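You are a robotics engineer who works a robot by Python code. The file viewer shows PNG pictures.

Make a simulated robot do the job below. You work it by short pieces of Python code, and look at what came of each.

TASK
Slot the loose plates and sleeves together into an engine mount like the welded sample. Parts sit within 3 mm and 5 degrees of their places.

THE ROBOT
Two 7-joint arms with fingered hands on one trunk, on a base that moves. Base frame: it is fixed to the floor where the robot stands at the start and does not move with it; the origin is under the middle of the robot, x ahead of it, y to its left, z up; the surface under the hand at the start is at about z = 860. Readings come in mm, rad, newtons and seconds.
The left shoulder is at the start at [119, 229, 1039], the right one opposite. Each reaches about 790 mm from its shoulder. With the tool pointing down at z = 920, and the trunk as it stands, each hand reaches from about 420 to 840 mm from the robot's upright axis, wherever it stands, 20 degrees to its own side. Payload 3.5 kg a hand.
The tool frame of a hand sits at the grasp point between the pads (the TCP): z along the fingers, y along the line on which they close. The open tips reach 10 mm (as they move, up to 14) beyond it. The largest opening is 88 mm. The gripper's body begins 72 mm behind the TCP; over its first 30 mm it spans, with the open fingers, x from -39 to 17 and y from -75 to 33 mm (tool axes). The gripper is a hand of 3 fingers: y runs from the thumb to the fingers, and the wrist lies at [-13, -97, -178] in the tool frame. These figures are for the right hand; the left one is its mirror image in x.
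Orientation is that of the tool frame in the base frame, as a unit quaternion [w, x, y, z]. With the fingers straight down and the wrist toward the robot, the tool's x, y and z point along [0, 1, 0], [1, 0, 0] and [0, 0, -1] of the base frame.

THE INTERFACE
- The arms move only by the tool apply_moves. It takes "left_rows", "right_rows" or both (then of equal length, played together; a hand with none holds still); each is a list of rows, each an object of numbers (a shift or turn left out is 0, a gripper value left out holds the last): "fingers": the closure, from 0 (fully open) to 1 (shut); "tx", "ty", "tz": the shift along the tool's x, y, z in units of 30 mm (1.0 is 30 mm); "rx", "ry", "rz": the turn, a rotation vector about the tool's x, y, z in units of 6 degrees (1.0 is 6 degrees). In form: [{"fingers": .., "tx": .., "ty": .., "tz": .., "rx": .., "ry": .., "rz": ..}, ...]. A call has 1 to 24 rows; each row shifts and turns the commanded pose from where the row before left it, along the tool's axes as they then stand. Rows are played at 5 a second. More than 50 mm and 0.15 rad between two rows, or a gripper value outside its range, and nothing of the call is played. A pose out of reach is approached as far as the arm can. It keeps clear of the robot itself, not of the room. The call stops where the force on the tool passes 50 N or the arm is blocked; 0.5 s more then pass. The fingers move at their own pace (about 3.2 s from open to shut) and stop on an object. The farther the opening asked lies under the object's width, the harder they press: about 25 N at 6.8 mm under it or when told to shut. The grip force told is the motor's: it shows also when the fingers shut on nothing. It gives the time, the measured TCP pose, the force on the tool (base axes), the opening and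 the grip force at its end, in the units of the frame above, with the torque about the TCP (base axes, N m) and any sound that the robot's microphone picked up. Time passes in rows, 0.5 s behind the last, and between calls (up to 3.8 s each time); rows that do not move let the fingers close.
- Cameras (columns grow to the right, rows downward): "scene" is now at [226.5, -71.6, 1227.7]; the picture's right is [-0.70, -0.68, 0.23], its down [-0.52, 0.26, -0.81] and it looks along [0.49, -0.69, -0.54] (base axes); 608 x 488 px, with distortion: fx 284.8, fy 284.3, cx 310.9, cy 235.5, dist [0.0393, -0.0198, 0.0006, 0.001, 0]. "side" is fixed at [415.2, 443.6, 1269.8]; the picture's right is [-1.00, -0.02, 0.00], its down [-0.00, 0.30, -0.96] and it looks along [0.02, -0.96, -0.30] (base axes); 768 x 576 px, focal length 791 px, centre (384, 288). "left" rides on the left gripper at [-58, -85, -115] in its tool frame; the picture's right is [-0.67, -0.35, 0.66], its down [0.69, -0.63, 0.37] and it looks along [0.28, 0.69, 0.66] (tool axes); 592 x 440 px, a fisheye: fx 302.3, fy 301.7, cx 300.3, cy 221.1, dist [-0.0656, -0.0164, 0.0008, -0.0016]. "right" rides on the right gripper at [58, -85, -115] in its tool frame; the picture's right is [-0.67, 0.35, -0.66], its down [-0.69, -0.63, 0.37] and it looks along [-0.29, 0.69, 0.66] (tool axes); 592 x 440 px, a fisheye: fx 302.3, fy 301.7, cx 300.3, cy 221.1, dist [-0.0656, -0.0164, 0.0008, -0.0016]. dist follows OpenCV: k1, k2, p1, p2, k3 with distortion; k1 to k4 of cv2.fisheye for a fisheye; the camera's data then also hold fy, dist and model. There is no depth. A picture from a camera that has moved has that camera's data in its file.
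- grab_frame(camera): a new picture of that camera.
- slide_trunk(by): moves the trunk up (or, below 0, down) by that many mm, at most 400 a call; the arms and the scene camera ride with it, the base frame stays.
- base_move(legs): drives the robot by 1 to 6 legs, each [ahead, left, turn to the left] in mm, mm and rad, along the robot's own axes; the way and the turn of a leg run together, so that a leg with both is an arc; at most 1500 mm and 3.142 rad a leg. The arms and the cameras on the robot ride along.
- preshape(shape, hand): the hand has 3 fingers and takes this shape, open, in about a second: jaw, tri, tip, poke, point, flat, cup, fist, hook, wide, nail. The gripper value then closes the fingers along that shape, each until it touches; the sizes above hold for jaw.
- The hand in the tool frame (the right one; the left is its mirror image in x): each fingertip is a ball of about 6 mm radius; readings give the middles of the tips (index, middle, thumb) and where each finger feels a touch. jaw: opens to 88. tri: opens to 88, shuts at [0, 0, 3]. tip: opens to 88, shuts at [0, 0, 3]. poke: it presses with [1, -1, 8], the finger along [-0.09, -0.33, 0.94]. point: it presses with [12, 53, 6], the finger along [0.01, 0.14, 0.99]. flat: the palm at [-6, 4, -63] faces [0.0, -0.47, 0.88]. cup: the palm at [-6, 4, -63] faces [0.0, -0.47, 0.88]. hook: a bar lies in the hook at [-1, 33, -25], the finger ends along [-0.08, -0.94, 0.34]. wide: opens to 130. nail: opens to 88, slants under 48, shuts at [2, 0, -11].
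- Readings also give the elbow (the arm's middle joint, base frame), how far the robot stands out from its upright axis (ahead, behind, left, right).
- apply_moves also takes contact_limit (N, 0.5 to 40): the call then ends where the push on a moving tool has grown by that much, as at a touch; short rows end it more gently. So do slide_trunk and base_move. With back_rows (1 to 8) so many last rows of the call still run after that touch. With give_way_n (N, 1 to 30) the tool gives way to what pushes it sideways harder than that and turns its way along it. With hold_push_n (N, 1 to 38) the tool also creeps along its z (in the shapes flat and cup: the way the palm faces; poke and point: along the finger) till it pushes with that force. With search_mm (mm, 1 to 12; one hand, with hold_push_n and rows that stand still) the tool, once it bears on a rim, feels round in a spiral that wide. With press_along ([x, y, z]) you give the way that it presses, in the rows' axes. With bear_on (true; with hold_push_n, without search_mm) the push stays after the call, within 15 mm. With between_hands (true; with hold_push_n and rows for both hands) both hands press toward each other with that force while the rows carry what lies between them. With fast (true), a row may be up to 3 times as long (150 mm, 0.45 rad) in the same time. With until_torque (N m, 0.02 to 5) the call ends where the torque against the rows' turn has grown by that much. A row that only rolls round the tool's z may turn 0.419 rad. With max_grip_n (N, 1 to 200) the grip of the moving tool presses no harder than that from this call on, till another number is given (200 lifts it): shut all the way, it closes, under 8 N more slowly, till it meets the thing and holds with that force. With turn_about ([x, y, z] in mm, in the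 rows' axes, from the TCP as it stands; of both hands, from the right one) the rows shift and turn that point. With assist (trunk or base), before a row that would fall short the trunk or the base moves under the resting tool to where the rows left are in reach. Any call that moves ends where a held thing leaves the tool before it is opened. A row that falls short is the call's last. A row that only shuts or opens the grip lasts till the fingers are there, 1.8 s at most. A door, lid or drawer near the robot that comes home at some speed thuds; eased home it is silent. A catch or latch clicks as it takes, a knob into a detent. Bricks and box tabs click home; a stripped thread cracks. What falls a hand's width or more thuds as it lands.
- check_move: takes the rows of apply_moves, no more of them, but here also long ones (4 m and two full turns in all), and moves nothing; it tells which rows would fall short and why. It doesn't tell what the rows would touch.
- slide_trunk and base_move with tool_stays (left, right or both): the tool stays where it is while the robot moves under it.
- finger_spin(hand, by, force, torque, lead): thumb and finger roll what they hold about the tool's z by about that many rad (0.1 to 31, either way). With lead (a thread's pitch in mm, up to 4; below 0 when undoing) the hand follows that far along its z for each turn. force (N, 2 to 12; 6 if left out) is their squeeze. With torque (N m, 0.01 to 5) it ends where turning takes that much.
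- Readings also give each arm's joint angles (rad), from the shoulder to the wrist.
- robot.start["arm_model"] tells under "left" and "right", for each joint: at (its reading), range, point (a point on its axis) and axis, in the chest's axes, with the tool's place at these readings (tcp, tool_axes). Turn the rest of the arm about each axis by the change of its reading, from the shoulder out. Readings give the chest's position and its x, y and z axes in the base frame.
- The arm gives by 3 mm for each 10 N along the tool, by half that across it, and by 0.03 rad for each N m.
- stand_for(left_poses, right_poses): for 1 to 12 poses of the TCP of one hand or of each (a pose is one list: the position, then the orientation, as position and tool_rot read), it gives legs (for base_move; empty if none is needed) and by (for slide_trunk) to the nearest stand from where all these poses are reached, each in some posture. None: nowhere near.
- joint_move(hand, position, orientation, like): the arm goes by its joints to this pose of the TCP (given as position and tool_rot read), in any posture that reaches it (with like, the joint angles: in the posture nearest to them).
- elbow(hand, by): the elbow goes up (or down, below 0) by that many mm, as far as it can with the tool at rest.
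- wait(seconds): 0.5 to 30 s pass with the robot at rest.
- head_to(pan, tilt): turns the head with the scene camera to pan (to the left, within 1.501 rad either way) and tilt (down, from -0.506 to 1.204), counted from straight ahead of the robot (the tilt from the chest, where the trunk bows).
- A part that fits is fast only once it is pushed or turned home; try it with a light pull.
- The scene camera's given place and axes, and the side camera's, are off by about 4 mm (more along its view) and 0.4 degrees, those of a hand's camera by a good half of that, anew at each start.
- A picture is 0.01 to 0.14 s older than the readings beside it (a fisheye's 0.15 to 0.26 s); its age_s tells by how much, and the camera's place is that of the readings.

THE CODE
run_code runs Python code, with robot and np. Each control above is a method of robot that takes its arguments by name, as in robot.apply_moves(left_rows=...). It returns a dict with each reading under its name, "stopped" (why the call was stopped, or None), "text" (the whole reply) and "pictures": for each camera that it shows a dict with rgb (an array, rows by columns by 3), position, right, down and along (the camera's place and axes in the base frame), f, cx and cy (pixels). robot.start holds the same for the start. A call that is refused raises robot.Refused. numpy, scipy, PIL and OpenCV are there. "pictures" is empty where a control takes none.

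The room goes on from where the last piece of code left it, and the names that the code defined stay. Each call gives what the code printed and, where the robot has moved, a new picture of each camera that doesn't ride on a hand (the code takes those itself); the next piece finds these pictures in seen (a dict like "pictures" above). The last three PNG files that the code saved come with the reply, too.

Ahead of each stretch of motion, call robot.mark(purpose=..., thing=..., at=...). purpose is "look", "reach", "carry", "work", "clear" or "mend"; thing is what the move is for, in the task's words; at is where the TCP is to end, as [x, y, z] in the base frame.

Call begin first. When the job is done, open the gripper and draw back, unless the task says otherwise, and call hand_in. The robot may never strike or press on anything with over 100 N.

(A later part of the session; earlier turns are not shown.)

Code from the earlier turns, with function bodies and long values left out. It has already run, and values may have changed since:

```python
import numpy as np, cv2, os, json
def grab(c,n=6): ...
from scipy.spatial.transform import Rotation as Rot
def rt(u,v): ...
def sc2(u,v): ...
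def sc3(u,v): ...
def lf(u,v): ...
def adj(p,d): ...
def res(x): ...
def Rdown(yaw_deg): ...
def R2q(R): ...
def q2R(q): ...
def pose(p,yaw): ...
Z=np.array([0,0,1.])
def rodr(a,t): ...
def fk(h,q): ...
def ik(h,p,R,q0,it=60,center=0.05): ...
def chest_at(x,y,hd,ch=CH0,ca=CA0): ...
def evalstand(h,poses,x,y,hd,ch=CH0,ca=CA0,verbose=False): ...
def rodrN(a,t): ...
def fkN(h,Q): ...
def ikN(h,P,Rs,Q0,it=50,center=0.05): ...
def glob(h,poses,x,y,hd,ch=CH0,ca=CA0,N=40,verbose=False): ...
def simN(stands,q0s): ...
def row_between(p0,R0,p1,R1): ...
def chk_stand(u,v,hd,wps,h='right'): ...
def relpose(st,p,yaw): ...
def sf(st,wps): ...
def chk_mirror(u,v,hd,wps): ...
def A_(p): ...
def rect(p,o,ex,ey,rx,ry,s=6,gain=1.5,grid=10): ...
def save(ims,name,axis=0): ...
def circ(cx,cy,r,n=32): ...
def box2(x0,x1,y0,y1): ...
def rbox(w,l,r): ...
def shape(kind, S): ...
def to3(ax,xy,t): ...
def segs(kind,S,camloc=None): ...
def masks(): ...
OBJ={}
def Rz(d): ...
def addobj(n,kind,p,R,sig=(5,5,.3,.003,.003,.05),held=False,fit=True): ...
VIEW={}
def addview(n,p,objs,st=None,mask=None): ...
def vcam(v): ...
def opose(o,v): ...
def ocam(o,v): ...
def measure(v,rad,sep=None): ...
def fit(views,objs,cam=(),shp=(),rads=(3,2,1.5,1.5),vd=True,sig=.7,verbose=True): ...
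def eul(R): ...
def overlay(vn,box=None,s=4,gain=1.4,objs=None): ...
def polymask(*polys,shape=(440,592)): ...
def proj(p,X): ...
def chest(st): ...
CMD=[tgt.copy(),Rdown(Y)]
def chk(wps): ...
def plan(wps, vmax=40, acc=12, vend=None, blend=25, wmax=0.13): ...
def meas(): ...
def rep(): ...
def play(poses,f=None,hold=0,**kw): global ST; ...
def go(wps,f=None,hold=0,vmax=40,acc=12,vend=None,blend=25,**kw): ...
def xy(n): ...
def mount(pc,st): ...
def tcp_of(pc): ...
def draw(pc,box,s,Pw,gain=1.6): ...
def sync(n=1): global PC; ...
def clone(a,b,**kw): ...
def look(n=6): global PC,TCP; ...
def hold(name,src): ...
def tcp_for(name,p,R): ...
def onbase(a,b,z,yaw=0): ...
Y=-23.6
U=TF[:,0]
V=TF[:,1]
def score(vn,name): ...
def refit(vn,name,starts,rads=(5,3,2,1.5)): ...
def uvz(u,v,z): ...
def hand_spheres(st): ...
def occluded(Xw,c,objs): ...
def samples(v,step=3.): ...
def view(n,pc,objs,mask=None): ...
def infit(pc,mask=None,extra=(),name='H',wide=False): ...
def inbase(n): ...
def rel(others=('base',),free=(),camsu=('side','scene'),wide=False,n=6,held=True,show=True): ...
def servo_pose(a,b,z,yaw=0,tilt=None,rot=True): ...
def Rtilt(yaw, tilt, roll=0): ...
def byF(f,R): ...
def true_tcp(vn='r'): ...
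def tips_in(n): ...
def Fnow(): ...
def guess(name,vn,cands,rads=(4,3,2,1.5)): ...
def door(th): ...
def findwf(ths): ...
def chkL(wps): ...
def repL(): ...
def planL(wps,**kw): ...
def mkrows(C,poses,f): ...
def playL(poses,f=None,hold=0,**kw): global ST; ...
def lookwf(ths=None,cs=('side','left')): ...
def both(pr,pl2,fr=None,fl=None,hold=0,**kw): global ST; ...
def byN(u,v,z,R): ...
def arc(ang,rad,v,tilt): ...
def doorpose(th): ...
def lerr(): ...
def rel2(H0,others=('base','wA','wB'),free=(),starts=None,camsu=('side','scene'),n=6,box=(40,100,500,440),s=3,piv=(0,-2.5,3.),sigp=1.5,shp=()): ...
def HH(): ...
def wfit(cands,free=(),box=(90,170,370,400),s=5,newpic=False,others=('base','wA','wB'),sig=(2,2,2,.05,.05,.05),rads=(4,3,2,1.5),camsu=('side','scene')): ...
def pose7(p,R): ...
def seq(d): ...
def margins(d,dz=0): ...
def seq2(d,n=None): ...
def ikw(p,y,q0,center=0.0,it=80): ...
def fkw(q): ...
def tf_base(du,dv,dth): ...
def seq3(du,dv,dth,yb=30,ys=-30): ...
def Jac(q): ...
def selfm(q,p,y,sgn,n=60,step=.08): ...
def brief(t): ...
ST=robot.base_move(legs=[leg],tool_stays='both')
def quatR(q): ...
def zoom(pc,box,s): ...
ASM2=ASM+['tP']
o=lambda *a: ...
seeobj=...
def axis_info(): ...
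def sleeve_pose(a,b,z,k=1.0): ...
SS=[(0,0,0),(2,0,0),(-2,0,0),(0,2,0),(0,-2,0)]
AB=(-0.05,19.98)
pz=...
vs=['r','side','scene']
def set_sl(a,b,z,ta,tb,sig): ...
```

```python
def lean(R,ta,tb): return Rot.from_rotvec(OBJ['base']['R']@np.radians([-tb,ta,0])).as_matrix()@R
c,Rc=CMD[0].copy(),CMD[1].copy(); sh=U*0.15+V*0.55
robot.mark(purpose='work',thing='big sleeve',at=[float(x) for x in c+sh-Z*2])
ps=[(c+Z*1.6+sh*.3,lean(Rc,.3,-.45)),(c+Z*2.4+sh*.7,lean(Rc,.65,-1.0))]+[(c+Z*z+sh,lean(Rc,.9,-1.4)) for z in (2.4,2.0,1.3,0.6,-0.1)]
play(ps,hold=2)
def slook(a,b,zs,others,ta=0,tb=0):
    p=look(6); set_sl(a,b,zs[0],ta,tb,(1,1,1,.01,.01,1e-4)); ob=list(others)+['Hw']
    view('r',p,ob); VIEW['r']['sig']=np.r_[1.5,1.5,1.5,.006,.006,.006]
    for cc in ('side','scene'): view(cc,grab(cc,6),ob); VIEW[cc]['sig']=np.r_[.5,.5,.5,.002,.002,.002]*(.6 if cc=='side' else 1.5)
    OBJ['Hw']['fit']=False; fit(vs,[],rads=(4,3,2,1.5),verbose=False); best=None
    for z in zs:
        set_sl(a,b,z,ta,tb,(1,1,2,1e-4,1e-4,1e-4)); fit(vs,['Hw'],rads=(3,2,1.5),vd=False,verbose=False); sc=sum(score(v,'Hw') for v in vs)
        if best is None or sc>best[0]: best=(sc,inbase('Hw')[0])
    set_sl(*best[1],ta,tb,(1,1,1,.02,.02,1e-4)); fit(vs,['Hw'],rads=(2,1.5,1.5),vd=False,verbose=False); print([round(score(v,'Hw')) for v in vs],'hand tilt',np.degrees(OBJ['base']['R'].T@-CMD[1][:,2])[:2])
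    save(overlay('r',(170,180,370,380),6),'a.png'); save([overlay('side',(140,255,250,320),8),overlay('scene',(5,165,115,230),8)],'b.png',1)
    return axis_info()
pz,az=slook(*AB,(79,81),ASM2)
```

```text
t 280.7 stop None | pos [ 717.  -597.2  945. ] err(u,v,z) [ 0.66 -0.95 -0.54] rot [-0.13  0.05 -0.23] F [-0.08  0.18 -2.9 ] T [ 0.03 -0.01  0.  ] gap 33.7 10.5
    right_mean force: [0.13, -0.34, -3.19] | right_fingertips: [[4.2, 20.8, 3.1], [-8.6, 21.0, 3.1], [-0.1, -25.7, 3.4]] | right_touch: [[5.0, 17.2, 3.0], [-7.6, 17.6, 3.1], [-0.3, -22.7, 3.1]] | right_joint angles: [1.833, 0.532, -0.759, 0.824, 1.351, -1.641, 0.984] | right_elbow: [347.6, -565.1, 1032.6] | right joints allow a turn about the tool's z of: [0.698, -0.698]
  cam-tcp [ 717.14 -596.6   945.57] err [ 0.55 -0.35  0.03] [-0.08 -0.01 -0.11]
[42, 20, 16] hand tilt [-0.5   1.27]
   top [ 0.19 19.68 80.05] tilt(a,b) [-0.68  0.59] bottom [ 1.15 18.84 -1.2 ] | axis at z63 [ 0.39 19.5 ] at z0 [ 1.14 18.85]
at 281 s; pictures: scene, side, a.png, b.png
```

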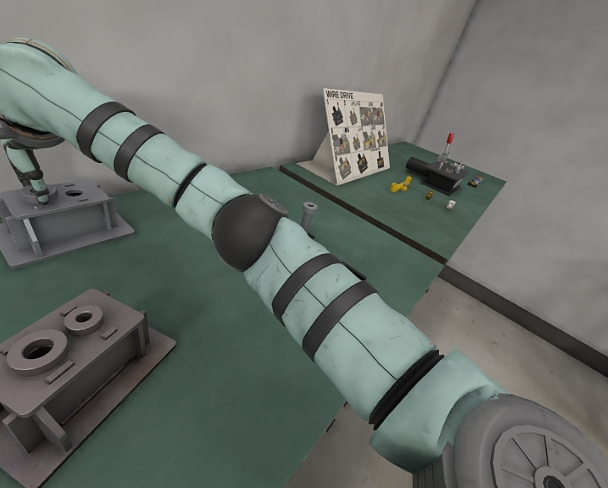

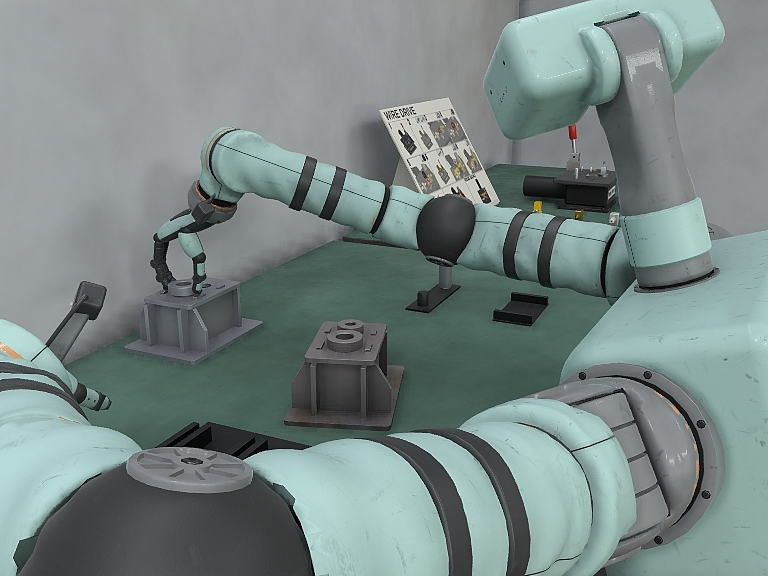

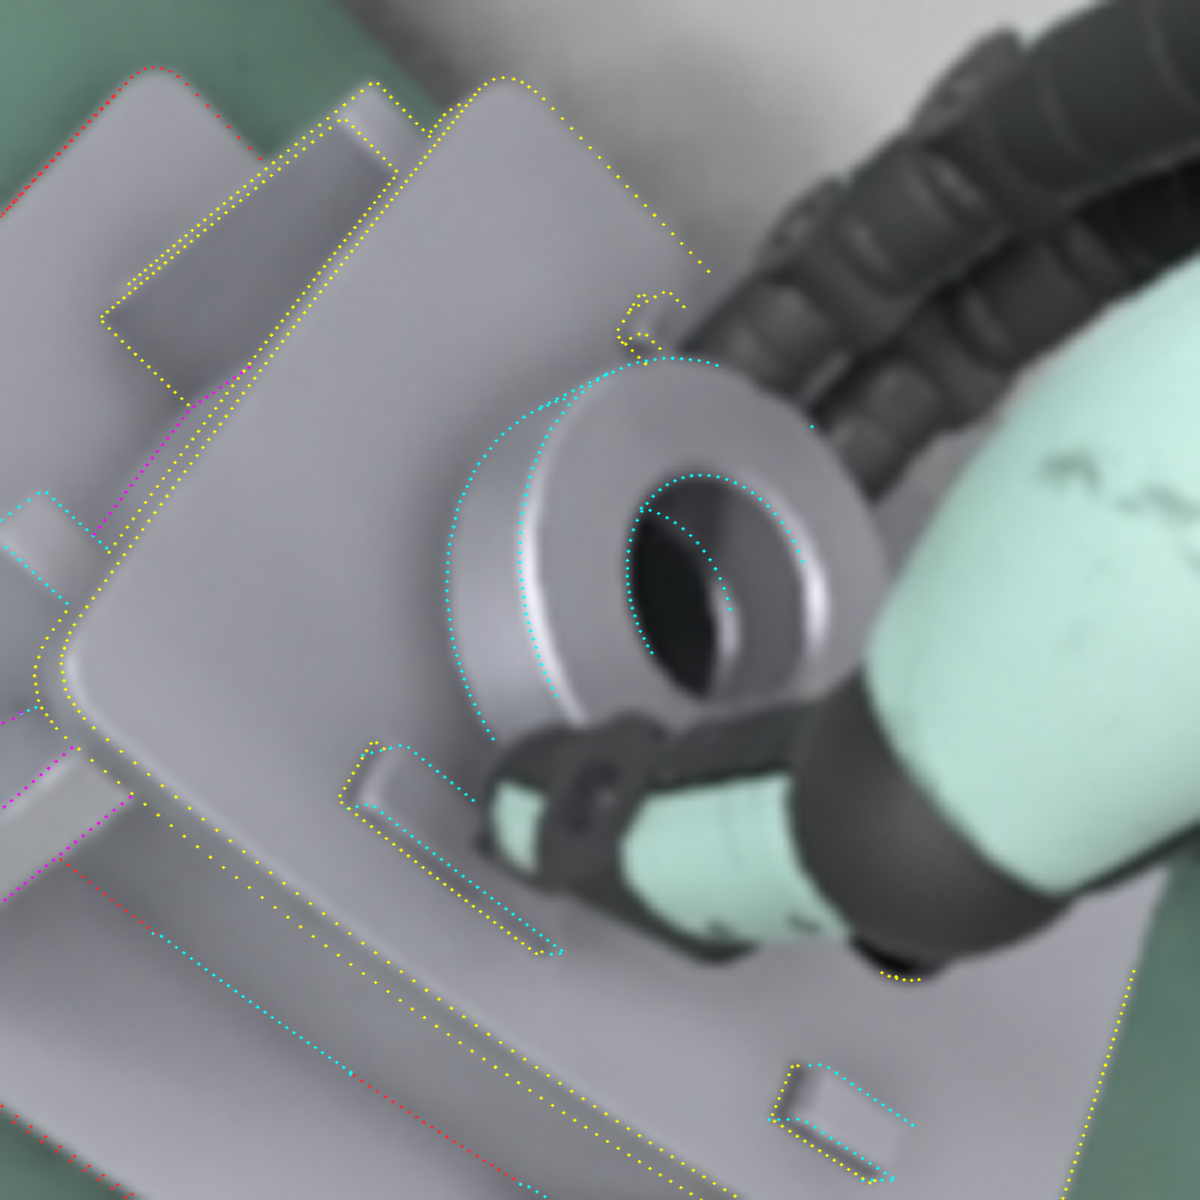

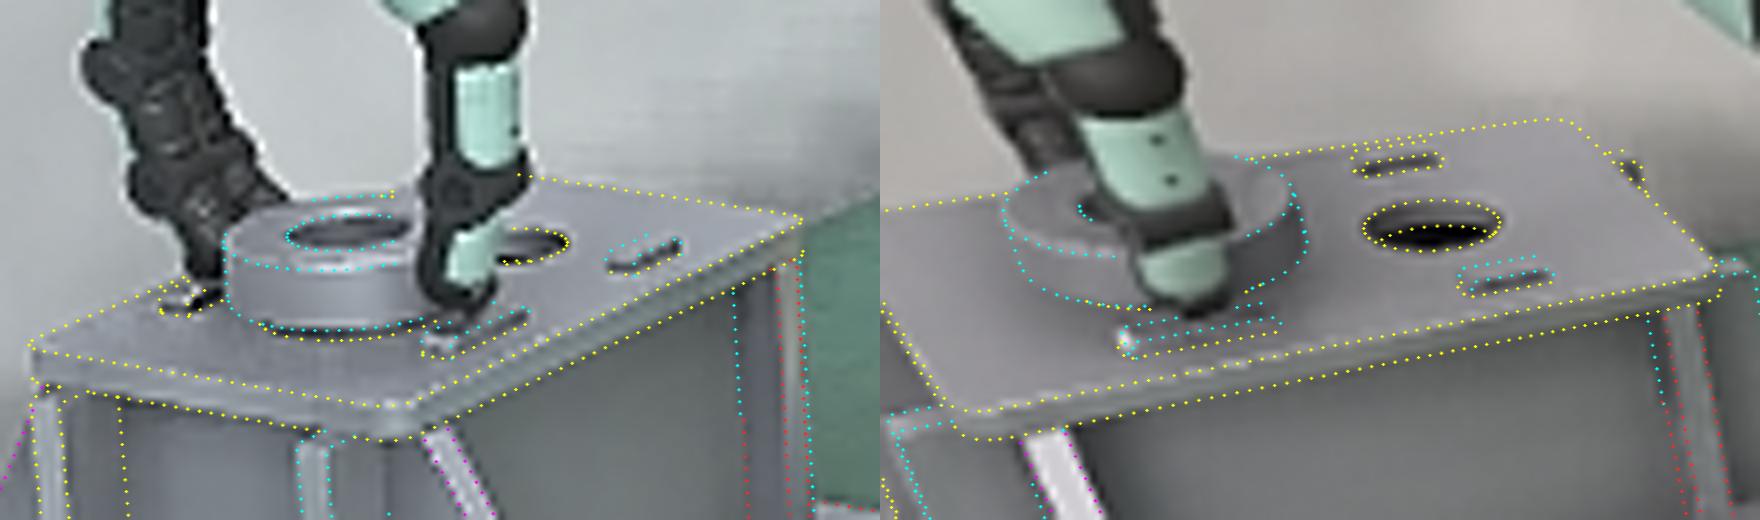

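```python
c,Rc=CMD[0].copy(),CMD[1].copy()
play([(c-Z*z,lean(Rc,.1,-.15)) for z in (0.8,1.5,2.1)],hold=2)
pz,az=slook(*AB,(77,79),ASM2)
```

```text
t 281.8 stop None | pos [ 715.8 -596.4  946.2] err(u,v,z) [-0.76 -0.7   2.76] rot [-0.22  0.05 -0.08] F [0.26 0.66 1.  ] T [-0.    0.15  0.01] gap 33.7 10.6
    right_mean force: [0.19, -0.7, 1.66] | right_fingertips: [[4.2, 20.8, 3.1], [-9.0, 22.2, 3.3], [-1.3, -25.7, 3.3]] | right_touch: [[3.9, 16.6, 2.4], [-8.2, 17.7, 3.2], [-0.7, -24.9, 4.9]] | right_joint angles: [1.831, 0.529, -0.757, 0.82, 1.351, -1.641, 0.984] | right_elbow: [345.8, -566.4, 1036.0] | right joints allow a turn about the tool's z of: [0.698, -0.698]
  cam-tcp [ 715.27 -595.49  943.93] err [-1.61 -0.07  0.49] [-0.25  0.06 -0.2 ]
[43, 21, 13] hand tilt [-0.4   1.12]
   top [-0.19 20.18 79.06] tilt(a,b) [-0.38  0.57] bottom [ 0.35 19.38 -2.2 ] | axis at z63 [-0.08 20.02] at z0 [ 0.34 19.4 ]
at 282 s; pictures: scene, side, a.png, b.png
```

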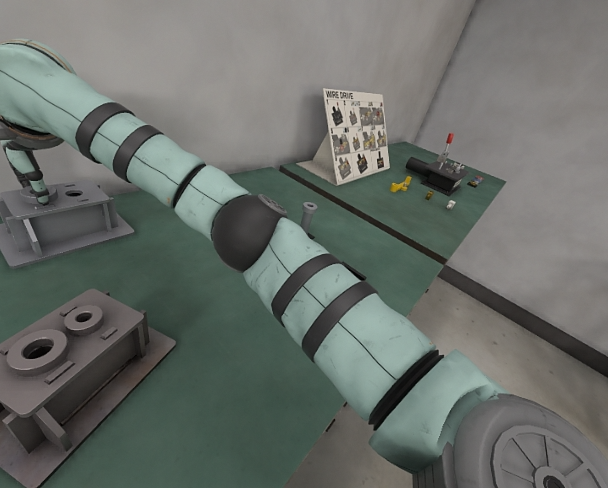

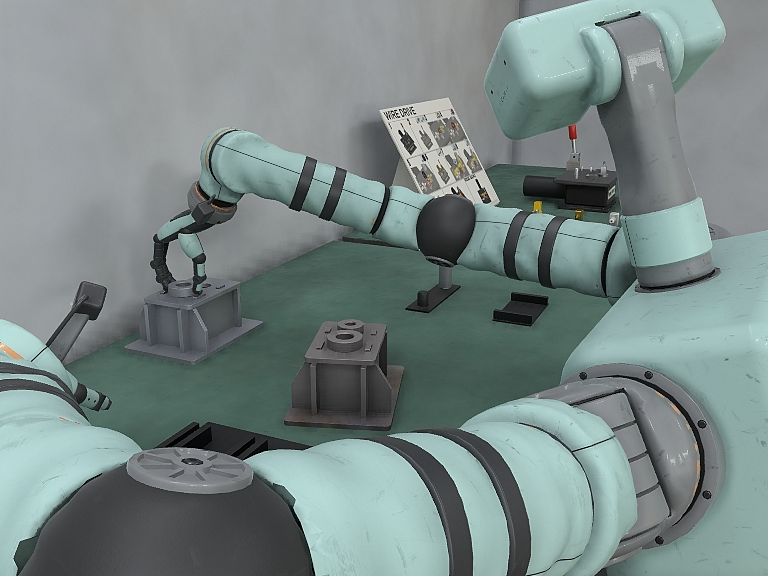

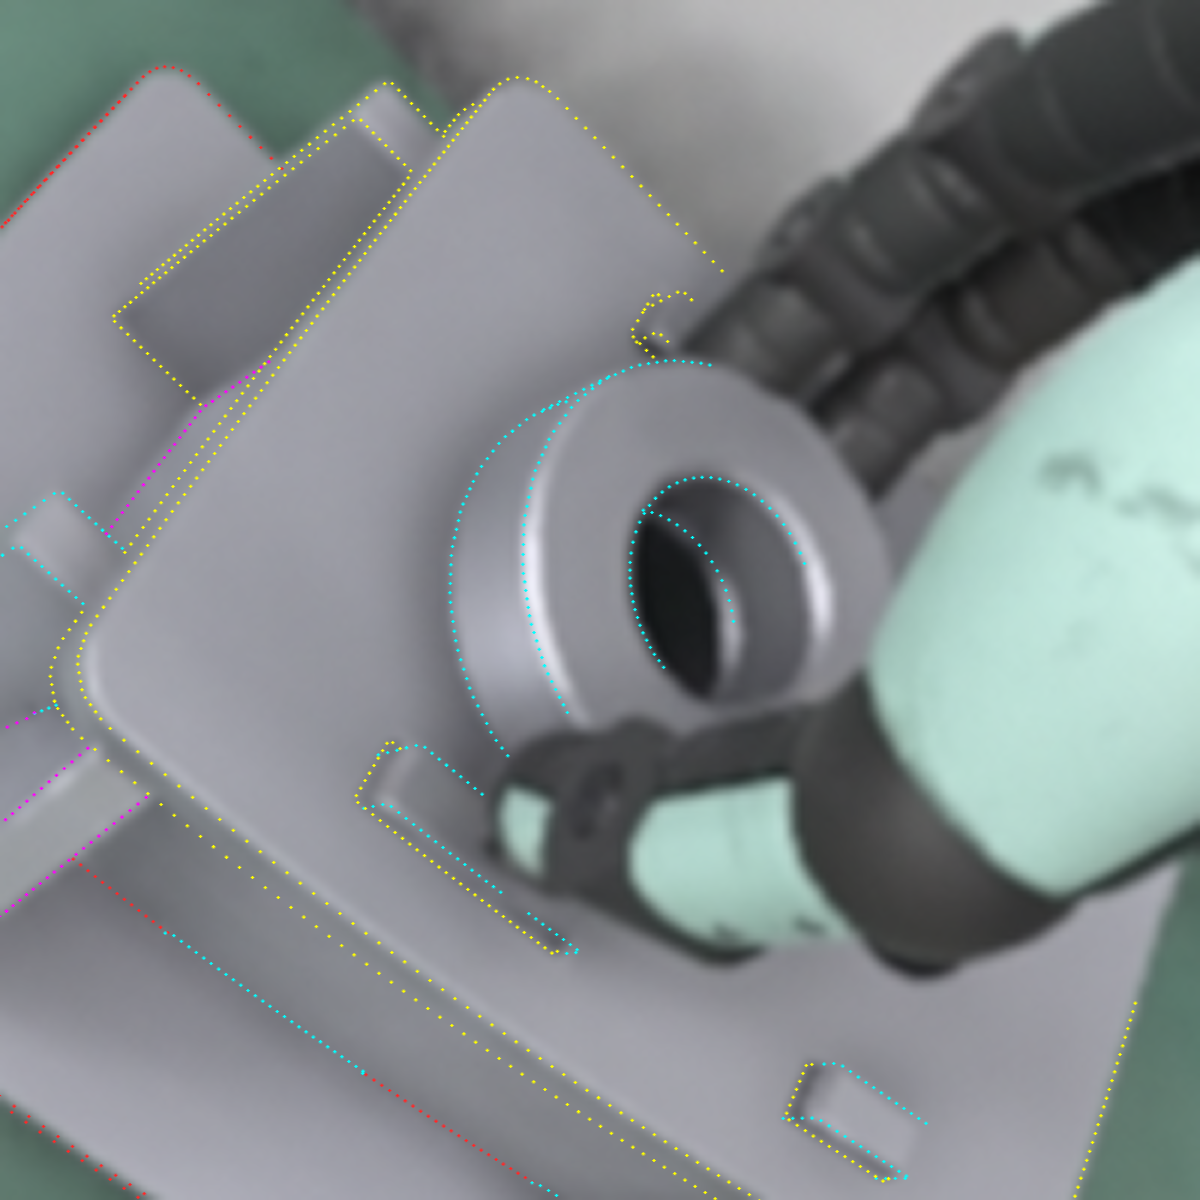

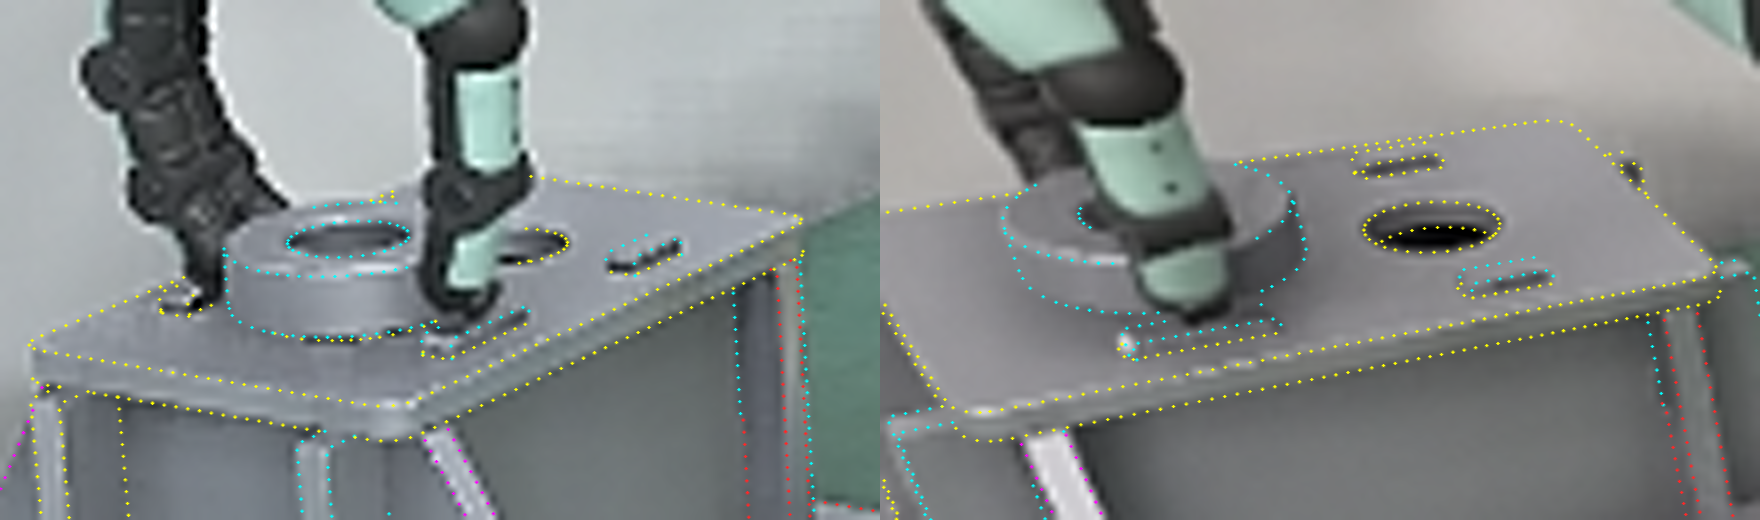

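```python
p0,R0=CMD[0].copy(),CMD[1].copy()
robot.mark(purpose='clear',thing='big sleeve',at=[float(x) for x in p0+Z*30])
play([(p0+Z*z,R0) for z in (1.0,1.3,2.0,3.5)],f=0.40)
pz,az=slook(*AB,(77,79),ASM2)
sm=OBJ['small']['p'].copy(); hov=sm+Z*20+V*1.5+U*.6
wpsS=[(p0+Z*34,R0),(p0+Z*48-U*35-V*55,Y),(hov+Z*22+U*12+V*18,Y),(hov,Y)]
P=plan(wpsS,38,8,4,18); print(len(P))
print(chk(P+[(sm-Z*2,Y),(sm+Z*45,Y),(o(0,-22,162),Y),(o(0,-22,73),Y)]))
```

```text
t 283.2 stop None | pos [ 717.2 -595.9  945.8] err(u,v,z) [ 0.33  0.32 -1.14] rot [-0.18 -0.11 -0.08] F [-0.3   1.18  0.5 ] T [ 0.01 -0.03  0.01] gap 52.3 0.0
    right_fingertips: [[3.9, 33.2, 2.4], [-8.9, 32.5, 2.3], [0.6, -32.6, 1.4]] | right_joint angles: [1.836, 0.525, -0.757, 0.81, 1.347, -1.634, 0.976] | right_elbow: [341.3, -563.7, 1033.9] | right joints allow a turn about the tool's z of: [0.698, -0.524]
  cam-tcp [ 716.91 -595.66  945.74] err [-0.03  0.42 -1.2 ] [-0.27 -0.13 -0.18]
[44, 24, 12] hand tilt [-0.4   1.12]
   top [ 0.39 20.04 77.3 ] tilt(a,b) [-0.43  0.77] bottom [ 1.   18.96 -3.96] | axis at z63 [ 0.5  19.85] at z0 [ 0.97 19.01]
20
every row is in reach
at 283 s; pictures: scene, side, a.png, b.png
```

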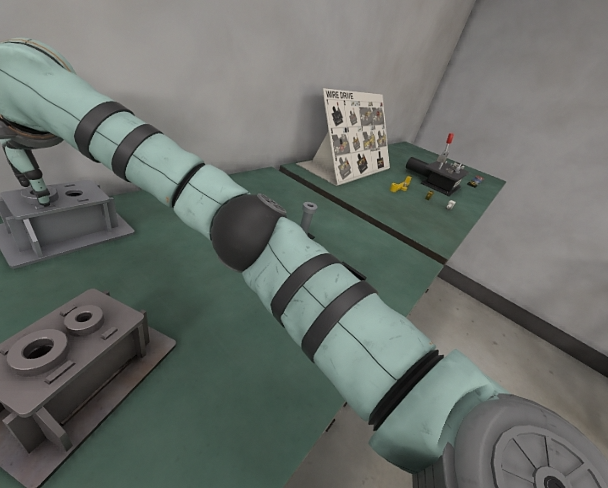

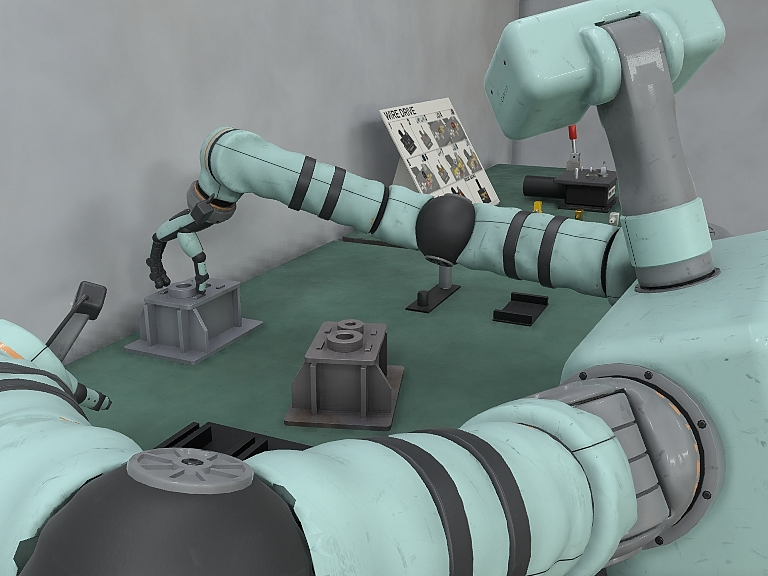

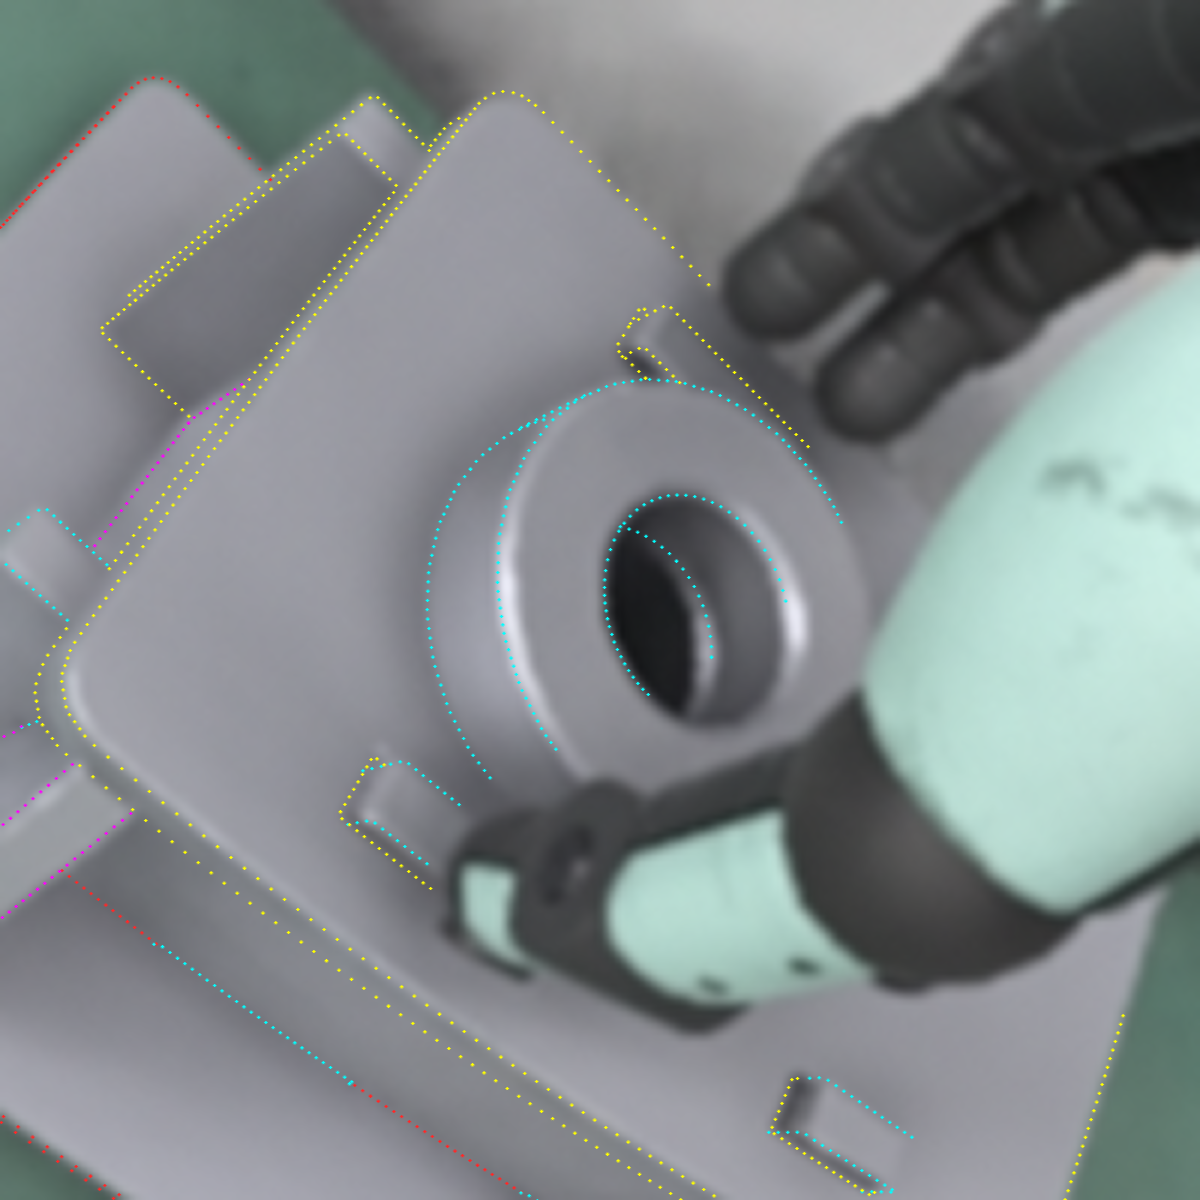

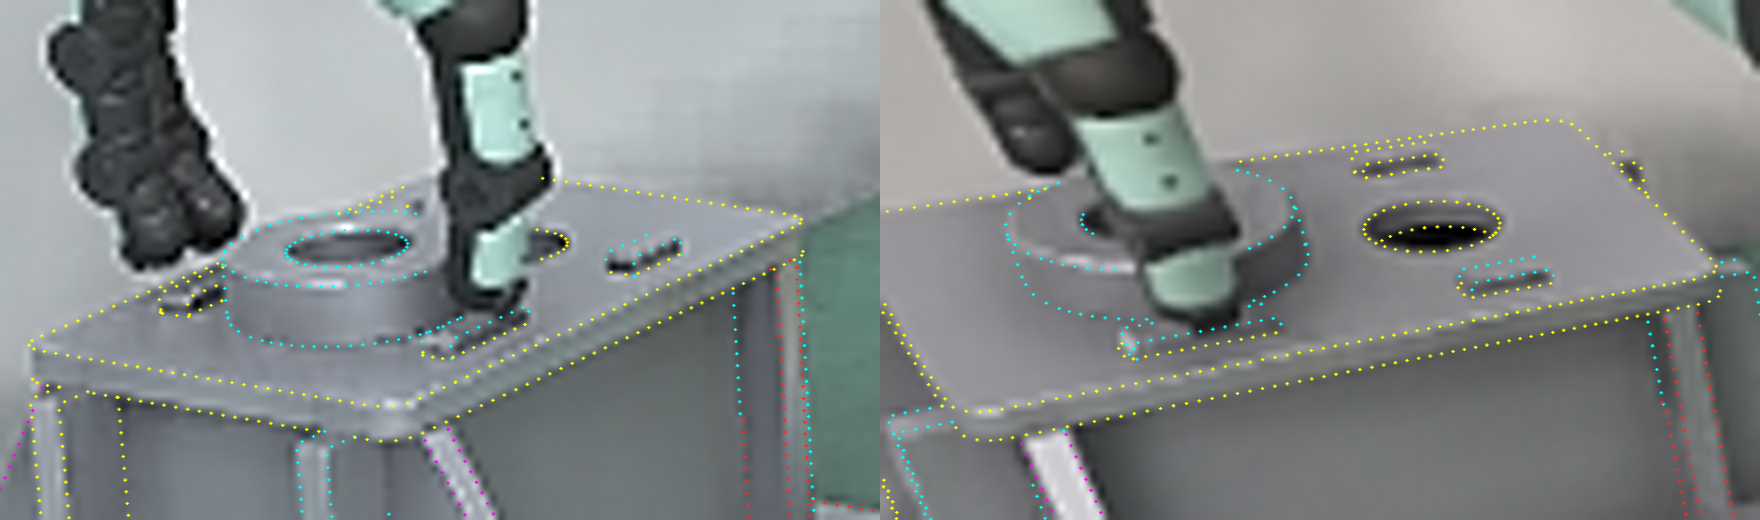

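```python
addobj('sB','big',OBJ['Hw']['p'].copy(),np.eye(3),(.3,.3,.3,.003,.003,1e-4)); ASM3=ASM2+['sB']
robot.mark(purpose='reach',thing='small sleeve',at=[float(x) for x in sm-Z*1])
play(P,hold=2)
seeobj('small')
save(zoom(grab('side',6),(400,190,500,300),8),'b.png')
```

```text
t 288.5 stop None | pos [ 340.6 -848.8  963.8] err(u,v,z) [ 1.44 -0.02 -2.04] rot [ 0.03 -0.16 -0.23] F [-0.33 -0.25  0.4 ] T [-0.   -0.02 -0.01] gap 52.6 0.0
    right_mean force: [-0.08, -0.06, 0.05] | right_fingertips: [[3.9, 33.2, 2.4], [-8.9, 32.5, 2.3], [0.6, -32.6, 1.4]] | right_joint angles: [0.648, 1.688, 0.03, 1.513, 2.065, -1.491, 0.483] | right_elbow: [3.4, -697.0, 1048.3] | right joints allow a turn about the tool's z of: [1.745, -1.222]
  cam-tcp [ 338.47 -850.45  964.82] err [ 0.15 -2.38 -1.02] [ 0.01 -0.15 -0.08]
[ 337.95 -849.25  945.91] [-0.04 -0.13 -0.  ] rel tcp [ 0.88 -1.01 18.9 ] [ 0.06 -2.32 18.37]
hand cam only [-0.22 -2.94 17.96]
at 288 s; pictures: scene, side, a.png, b.png
```

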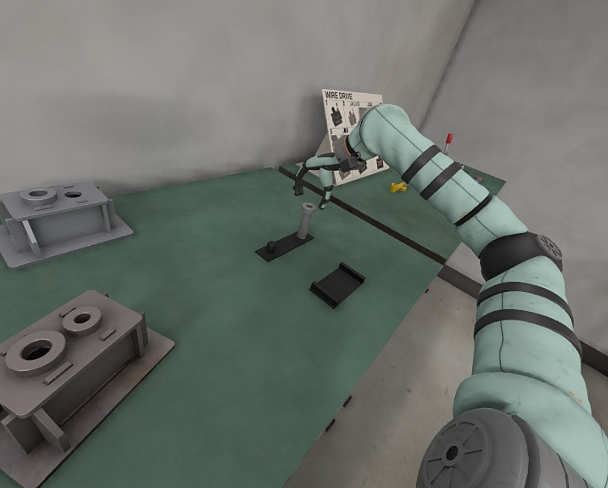

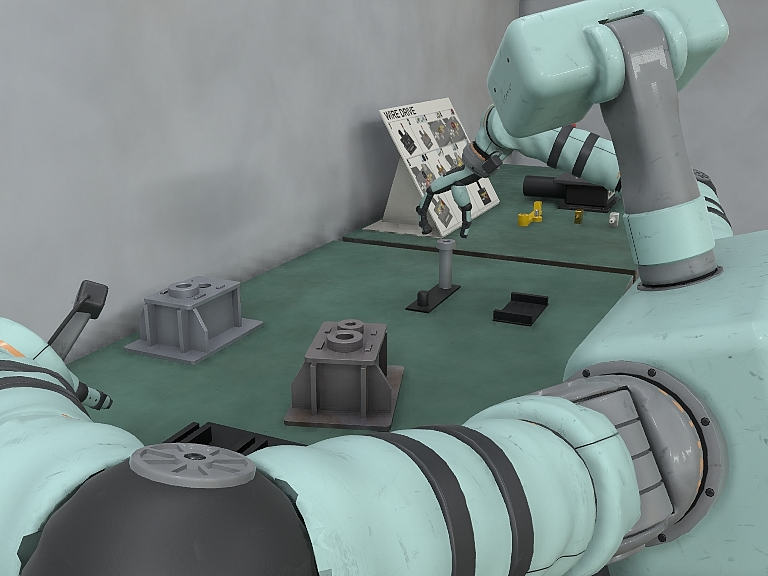

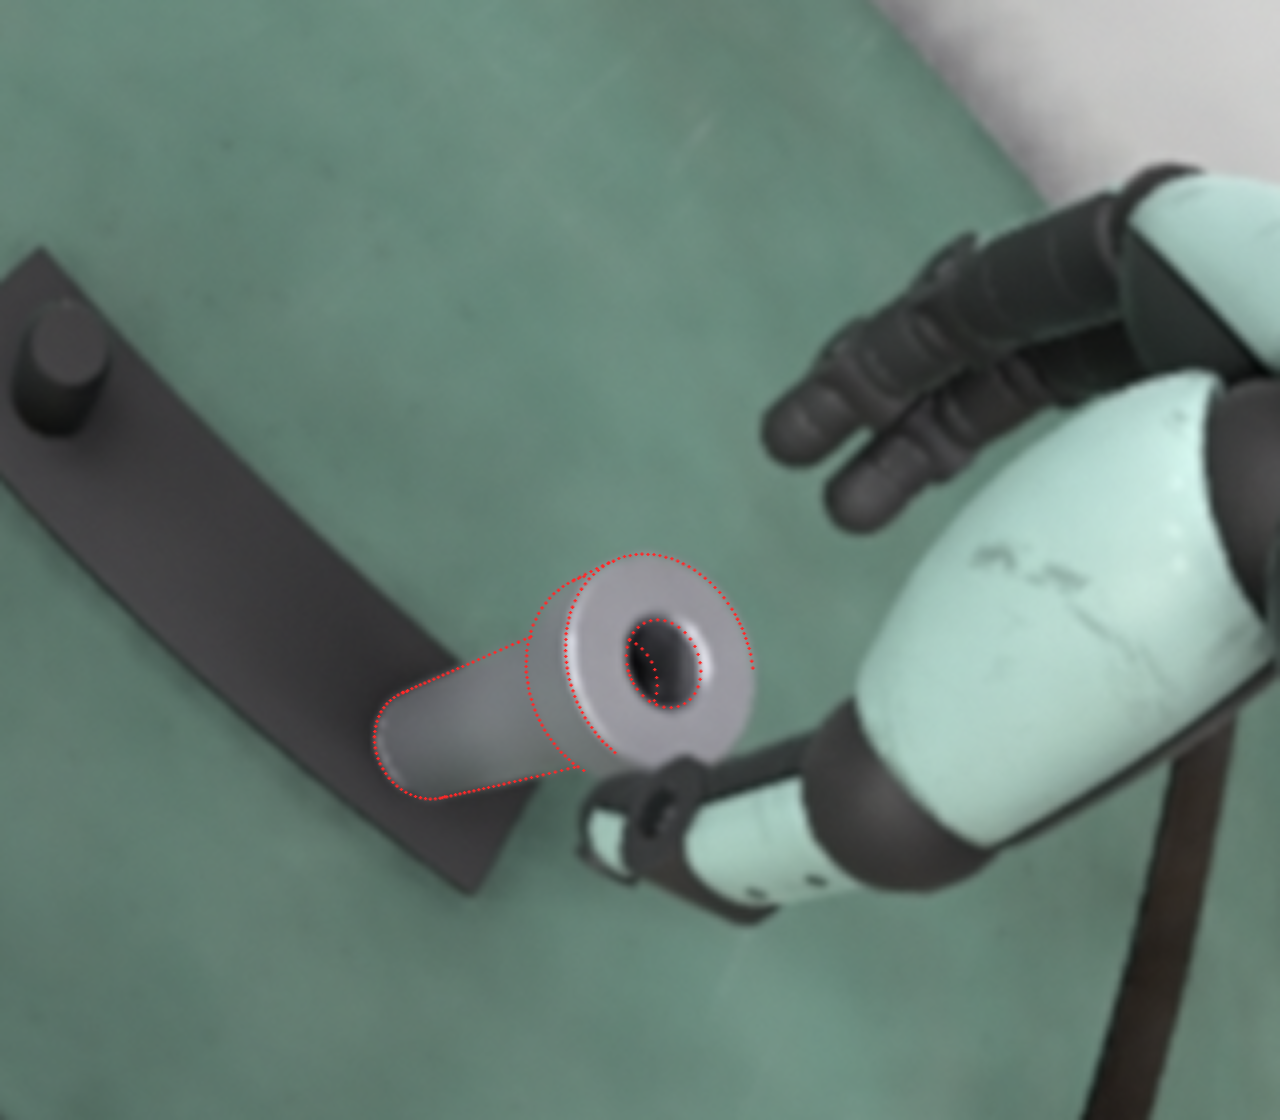

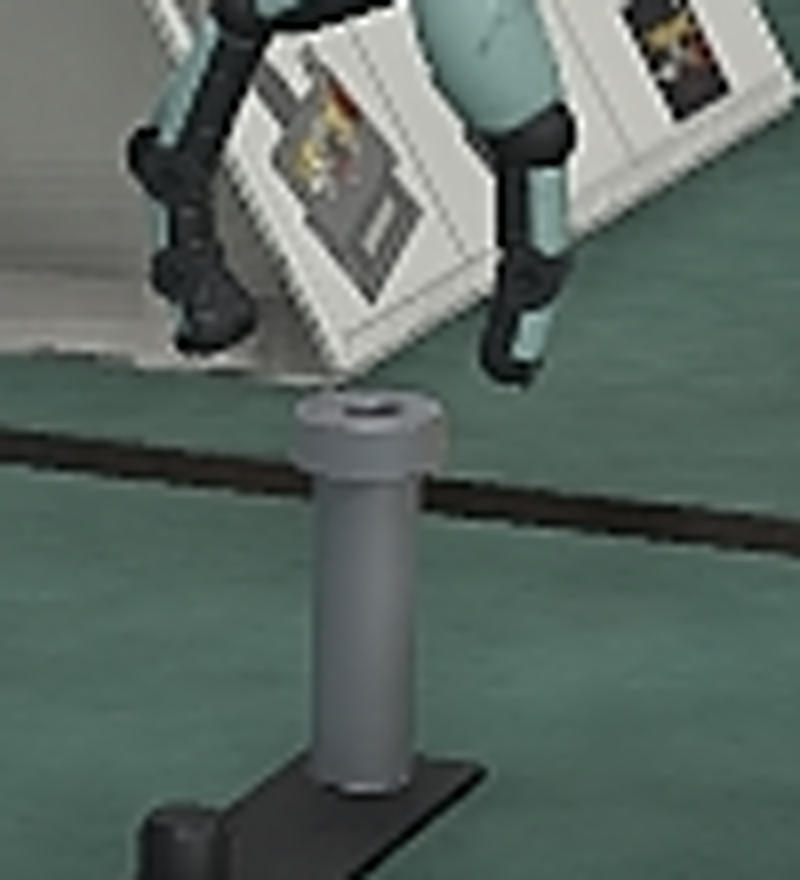

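```python
go([(CMD[0]-Z*19.3+V*1.5-U*0.9,Y)],f=0.46,vmax=6,acc=3,vend=2)
play([],f=1.0,hold=7,max_grip_n=9)
p=look(); hold('H','small'); OBJ['H']['sig']=np.array([3,3,3,.1,.1,.001]); infit(p); HS=HH()
if len(ST.get('right_touch',[]))==3 and ST['right_grip_force']>6:
    robot.mark(purpose='carry',thing='small sleeve',at=[float(x) for x in onbase(1,-20.3,76.5)[0]])
    go([(CMD[0]+Z*34,Y)],vmax=8,acc=2,vend=5)
    p=look(); infit(p); HS=HH()
save(overlay('r',(100,120,420,400),4),'a.png'); save(zoom(grab('side',6),(400,180,500,300),8),'b.png')
```

```text
t 289.7 stop None | pos [ 340.2 -849.7  945.4] err(u,v,z) [ 2.34 -2.5  -1.14] rot [ 0.03 -0.16 -0.23] F [ 1.05  0.35 -0.6 ] T [-0.    0.01  0.  ] gap 47.1 0.0
    right_fingertips: [[4.3, 29.0, 2.8], [-8.9, 30.3, 2.8], [-0.2, -30.3, 2.8]] | right_joint angles: [0.569, 1.67, 0.066, 1.541, 2.028, -1.44, 0.476] | right_elbow: [-1.9, -697.7, 1039.3] | right joints allow a turn about the tool's z of: [1.745, -1.222]
t 292.3 stop None | pos [ 340.1 -849.7  945.2] err(u,v,z) [ 2.25 -2.54 -1.34] rot [ 0.03 -0.16 -0.23] F [-0.15  0.59  0.1 ] T [ 0.01  0.02 -0.01] gap 24.6 8.4
    right_mean force: [-0.11, 0.16, 0.22] | right_fingertips: [[5.1, 15.9, 3.0], [-9.8, 17.1, 2.9], [-0.4, -21.0, 1.9]] | right_touch: [[4.9, 12.7, 3.5], [-9.1, 12.7, 2.8], [-1.3, -16.8, 3.1]] | right_joint angles: [0.569, 1.67, 0.066, 1.541, 2.028, -1.44, 0.478] | right_elbow: [-1.9, -697.7, 1039.3] | right joints allow a turn about the tool's z of: [1.745, -1.222]
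  cam-tcp [ 340.99 -847.92  945.38] err [ 2.35 -0.56 -1.16] [ 0.1  -0.19 -0.11]
  in hand [-2.17 -1.3  -1.4 ] [ 0.26  0.38 23.71] score 59
t 294.0 stop None | pos [ 339.8 -846.3  981.2] err(u,v,z) [0.61 0.45 0.66] rot [ 0.03 -0.16 -0.23] F [-0.11 -0.49 -1.3 ] T [-0.01  0.01  0.03] gap 24.4 9.0
    right_fingertips: [[5.1, 15.9, 3.0], [-9.8, 17.1, 2.9], [-0.4, -21.0, 1.9]] | right_touch: [[3.7, 13.1, 2.9], [-8.0, 13.1, 3.5], [-0.2, -17.2, 3.2]] | right_joint angles: [0.703, 1.712, -0.002, 1.504, 2.1, -1.522, 0.499] | right_elbow: [2.4, -695.9, 1055.1] | right joints allow a turn about the tool's z of: [1.745, -1.047]
  cam-tcp [ 339.73 -847.24  982.39] err [ 0.92 -0.44  1.85] [ 0.09 -0.26 -0.15]
  in hand [-2.61 -0.47  0.03] [ 0.16  0.21 23.71] score 54
at 294 s; pictures: scene, side, a.png, b.png
```

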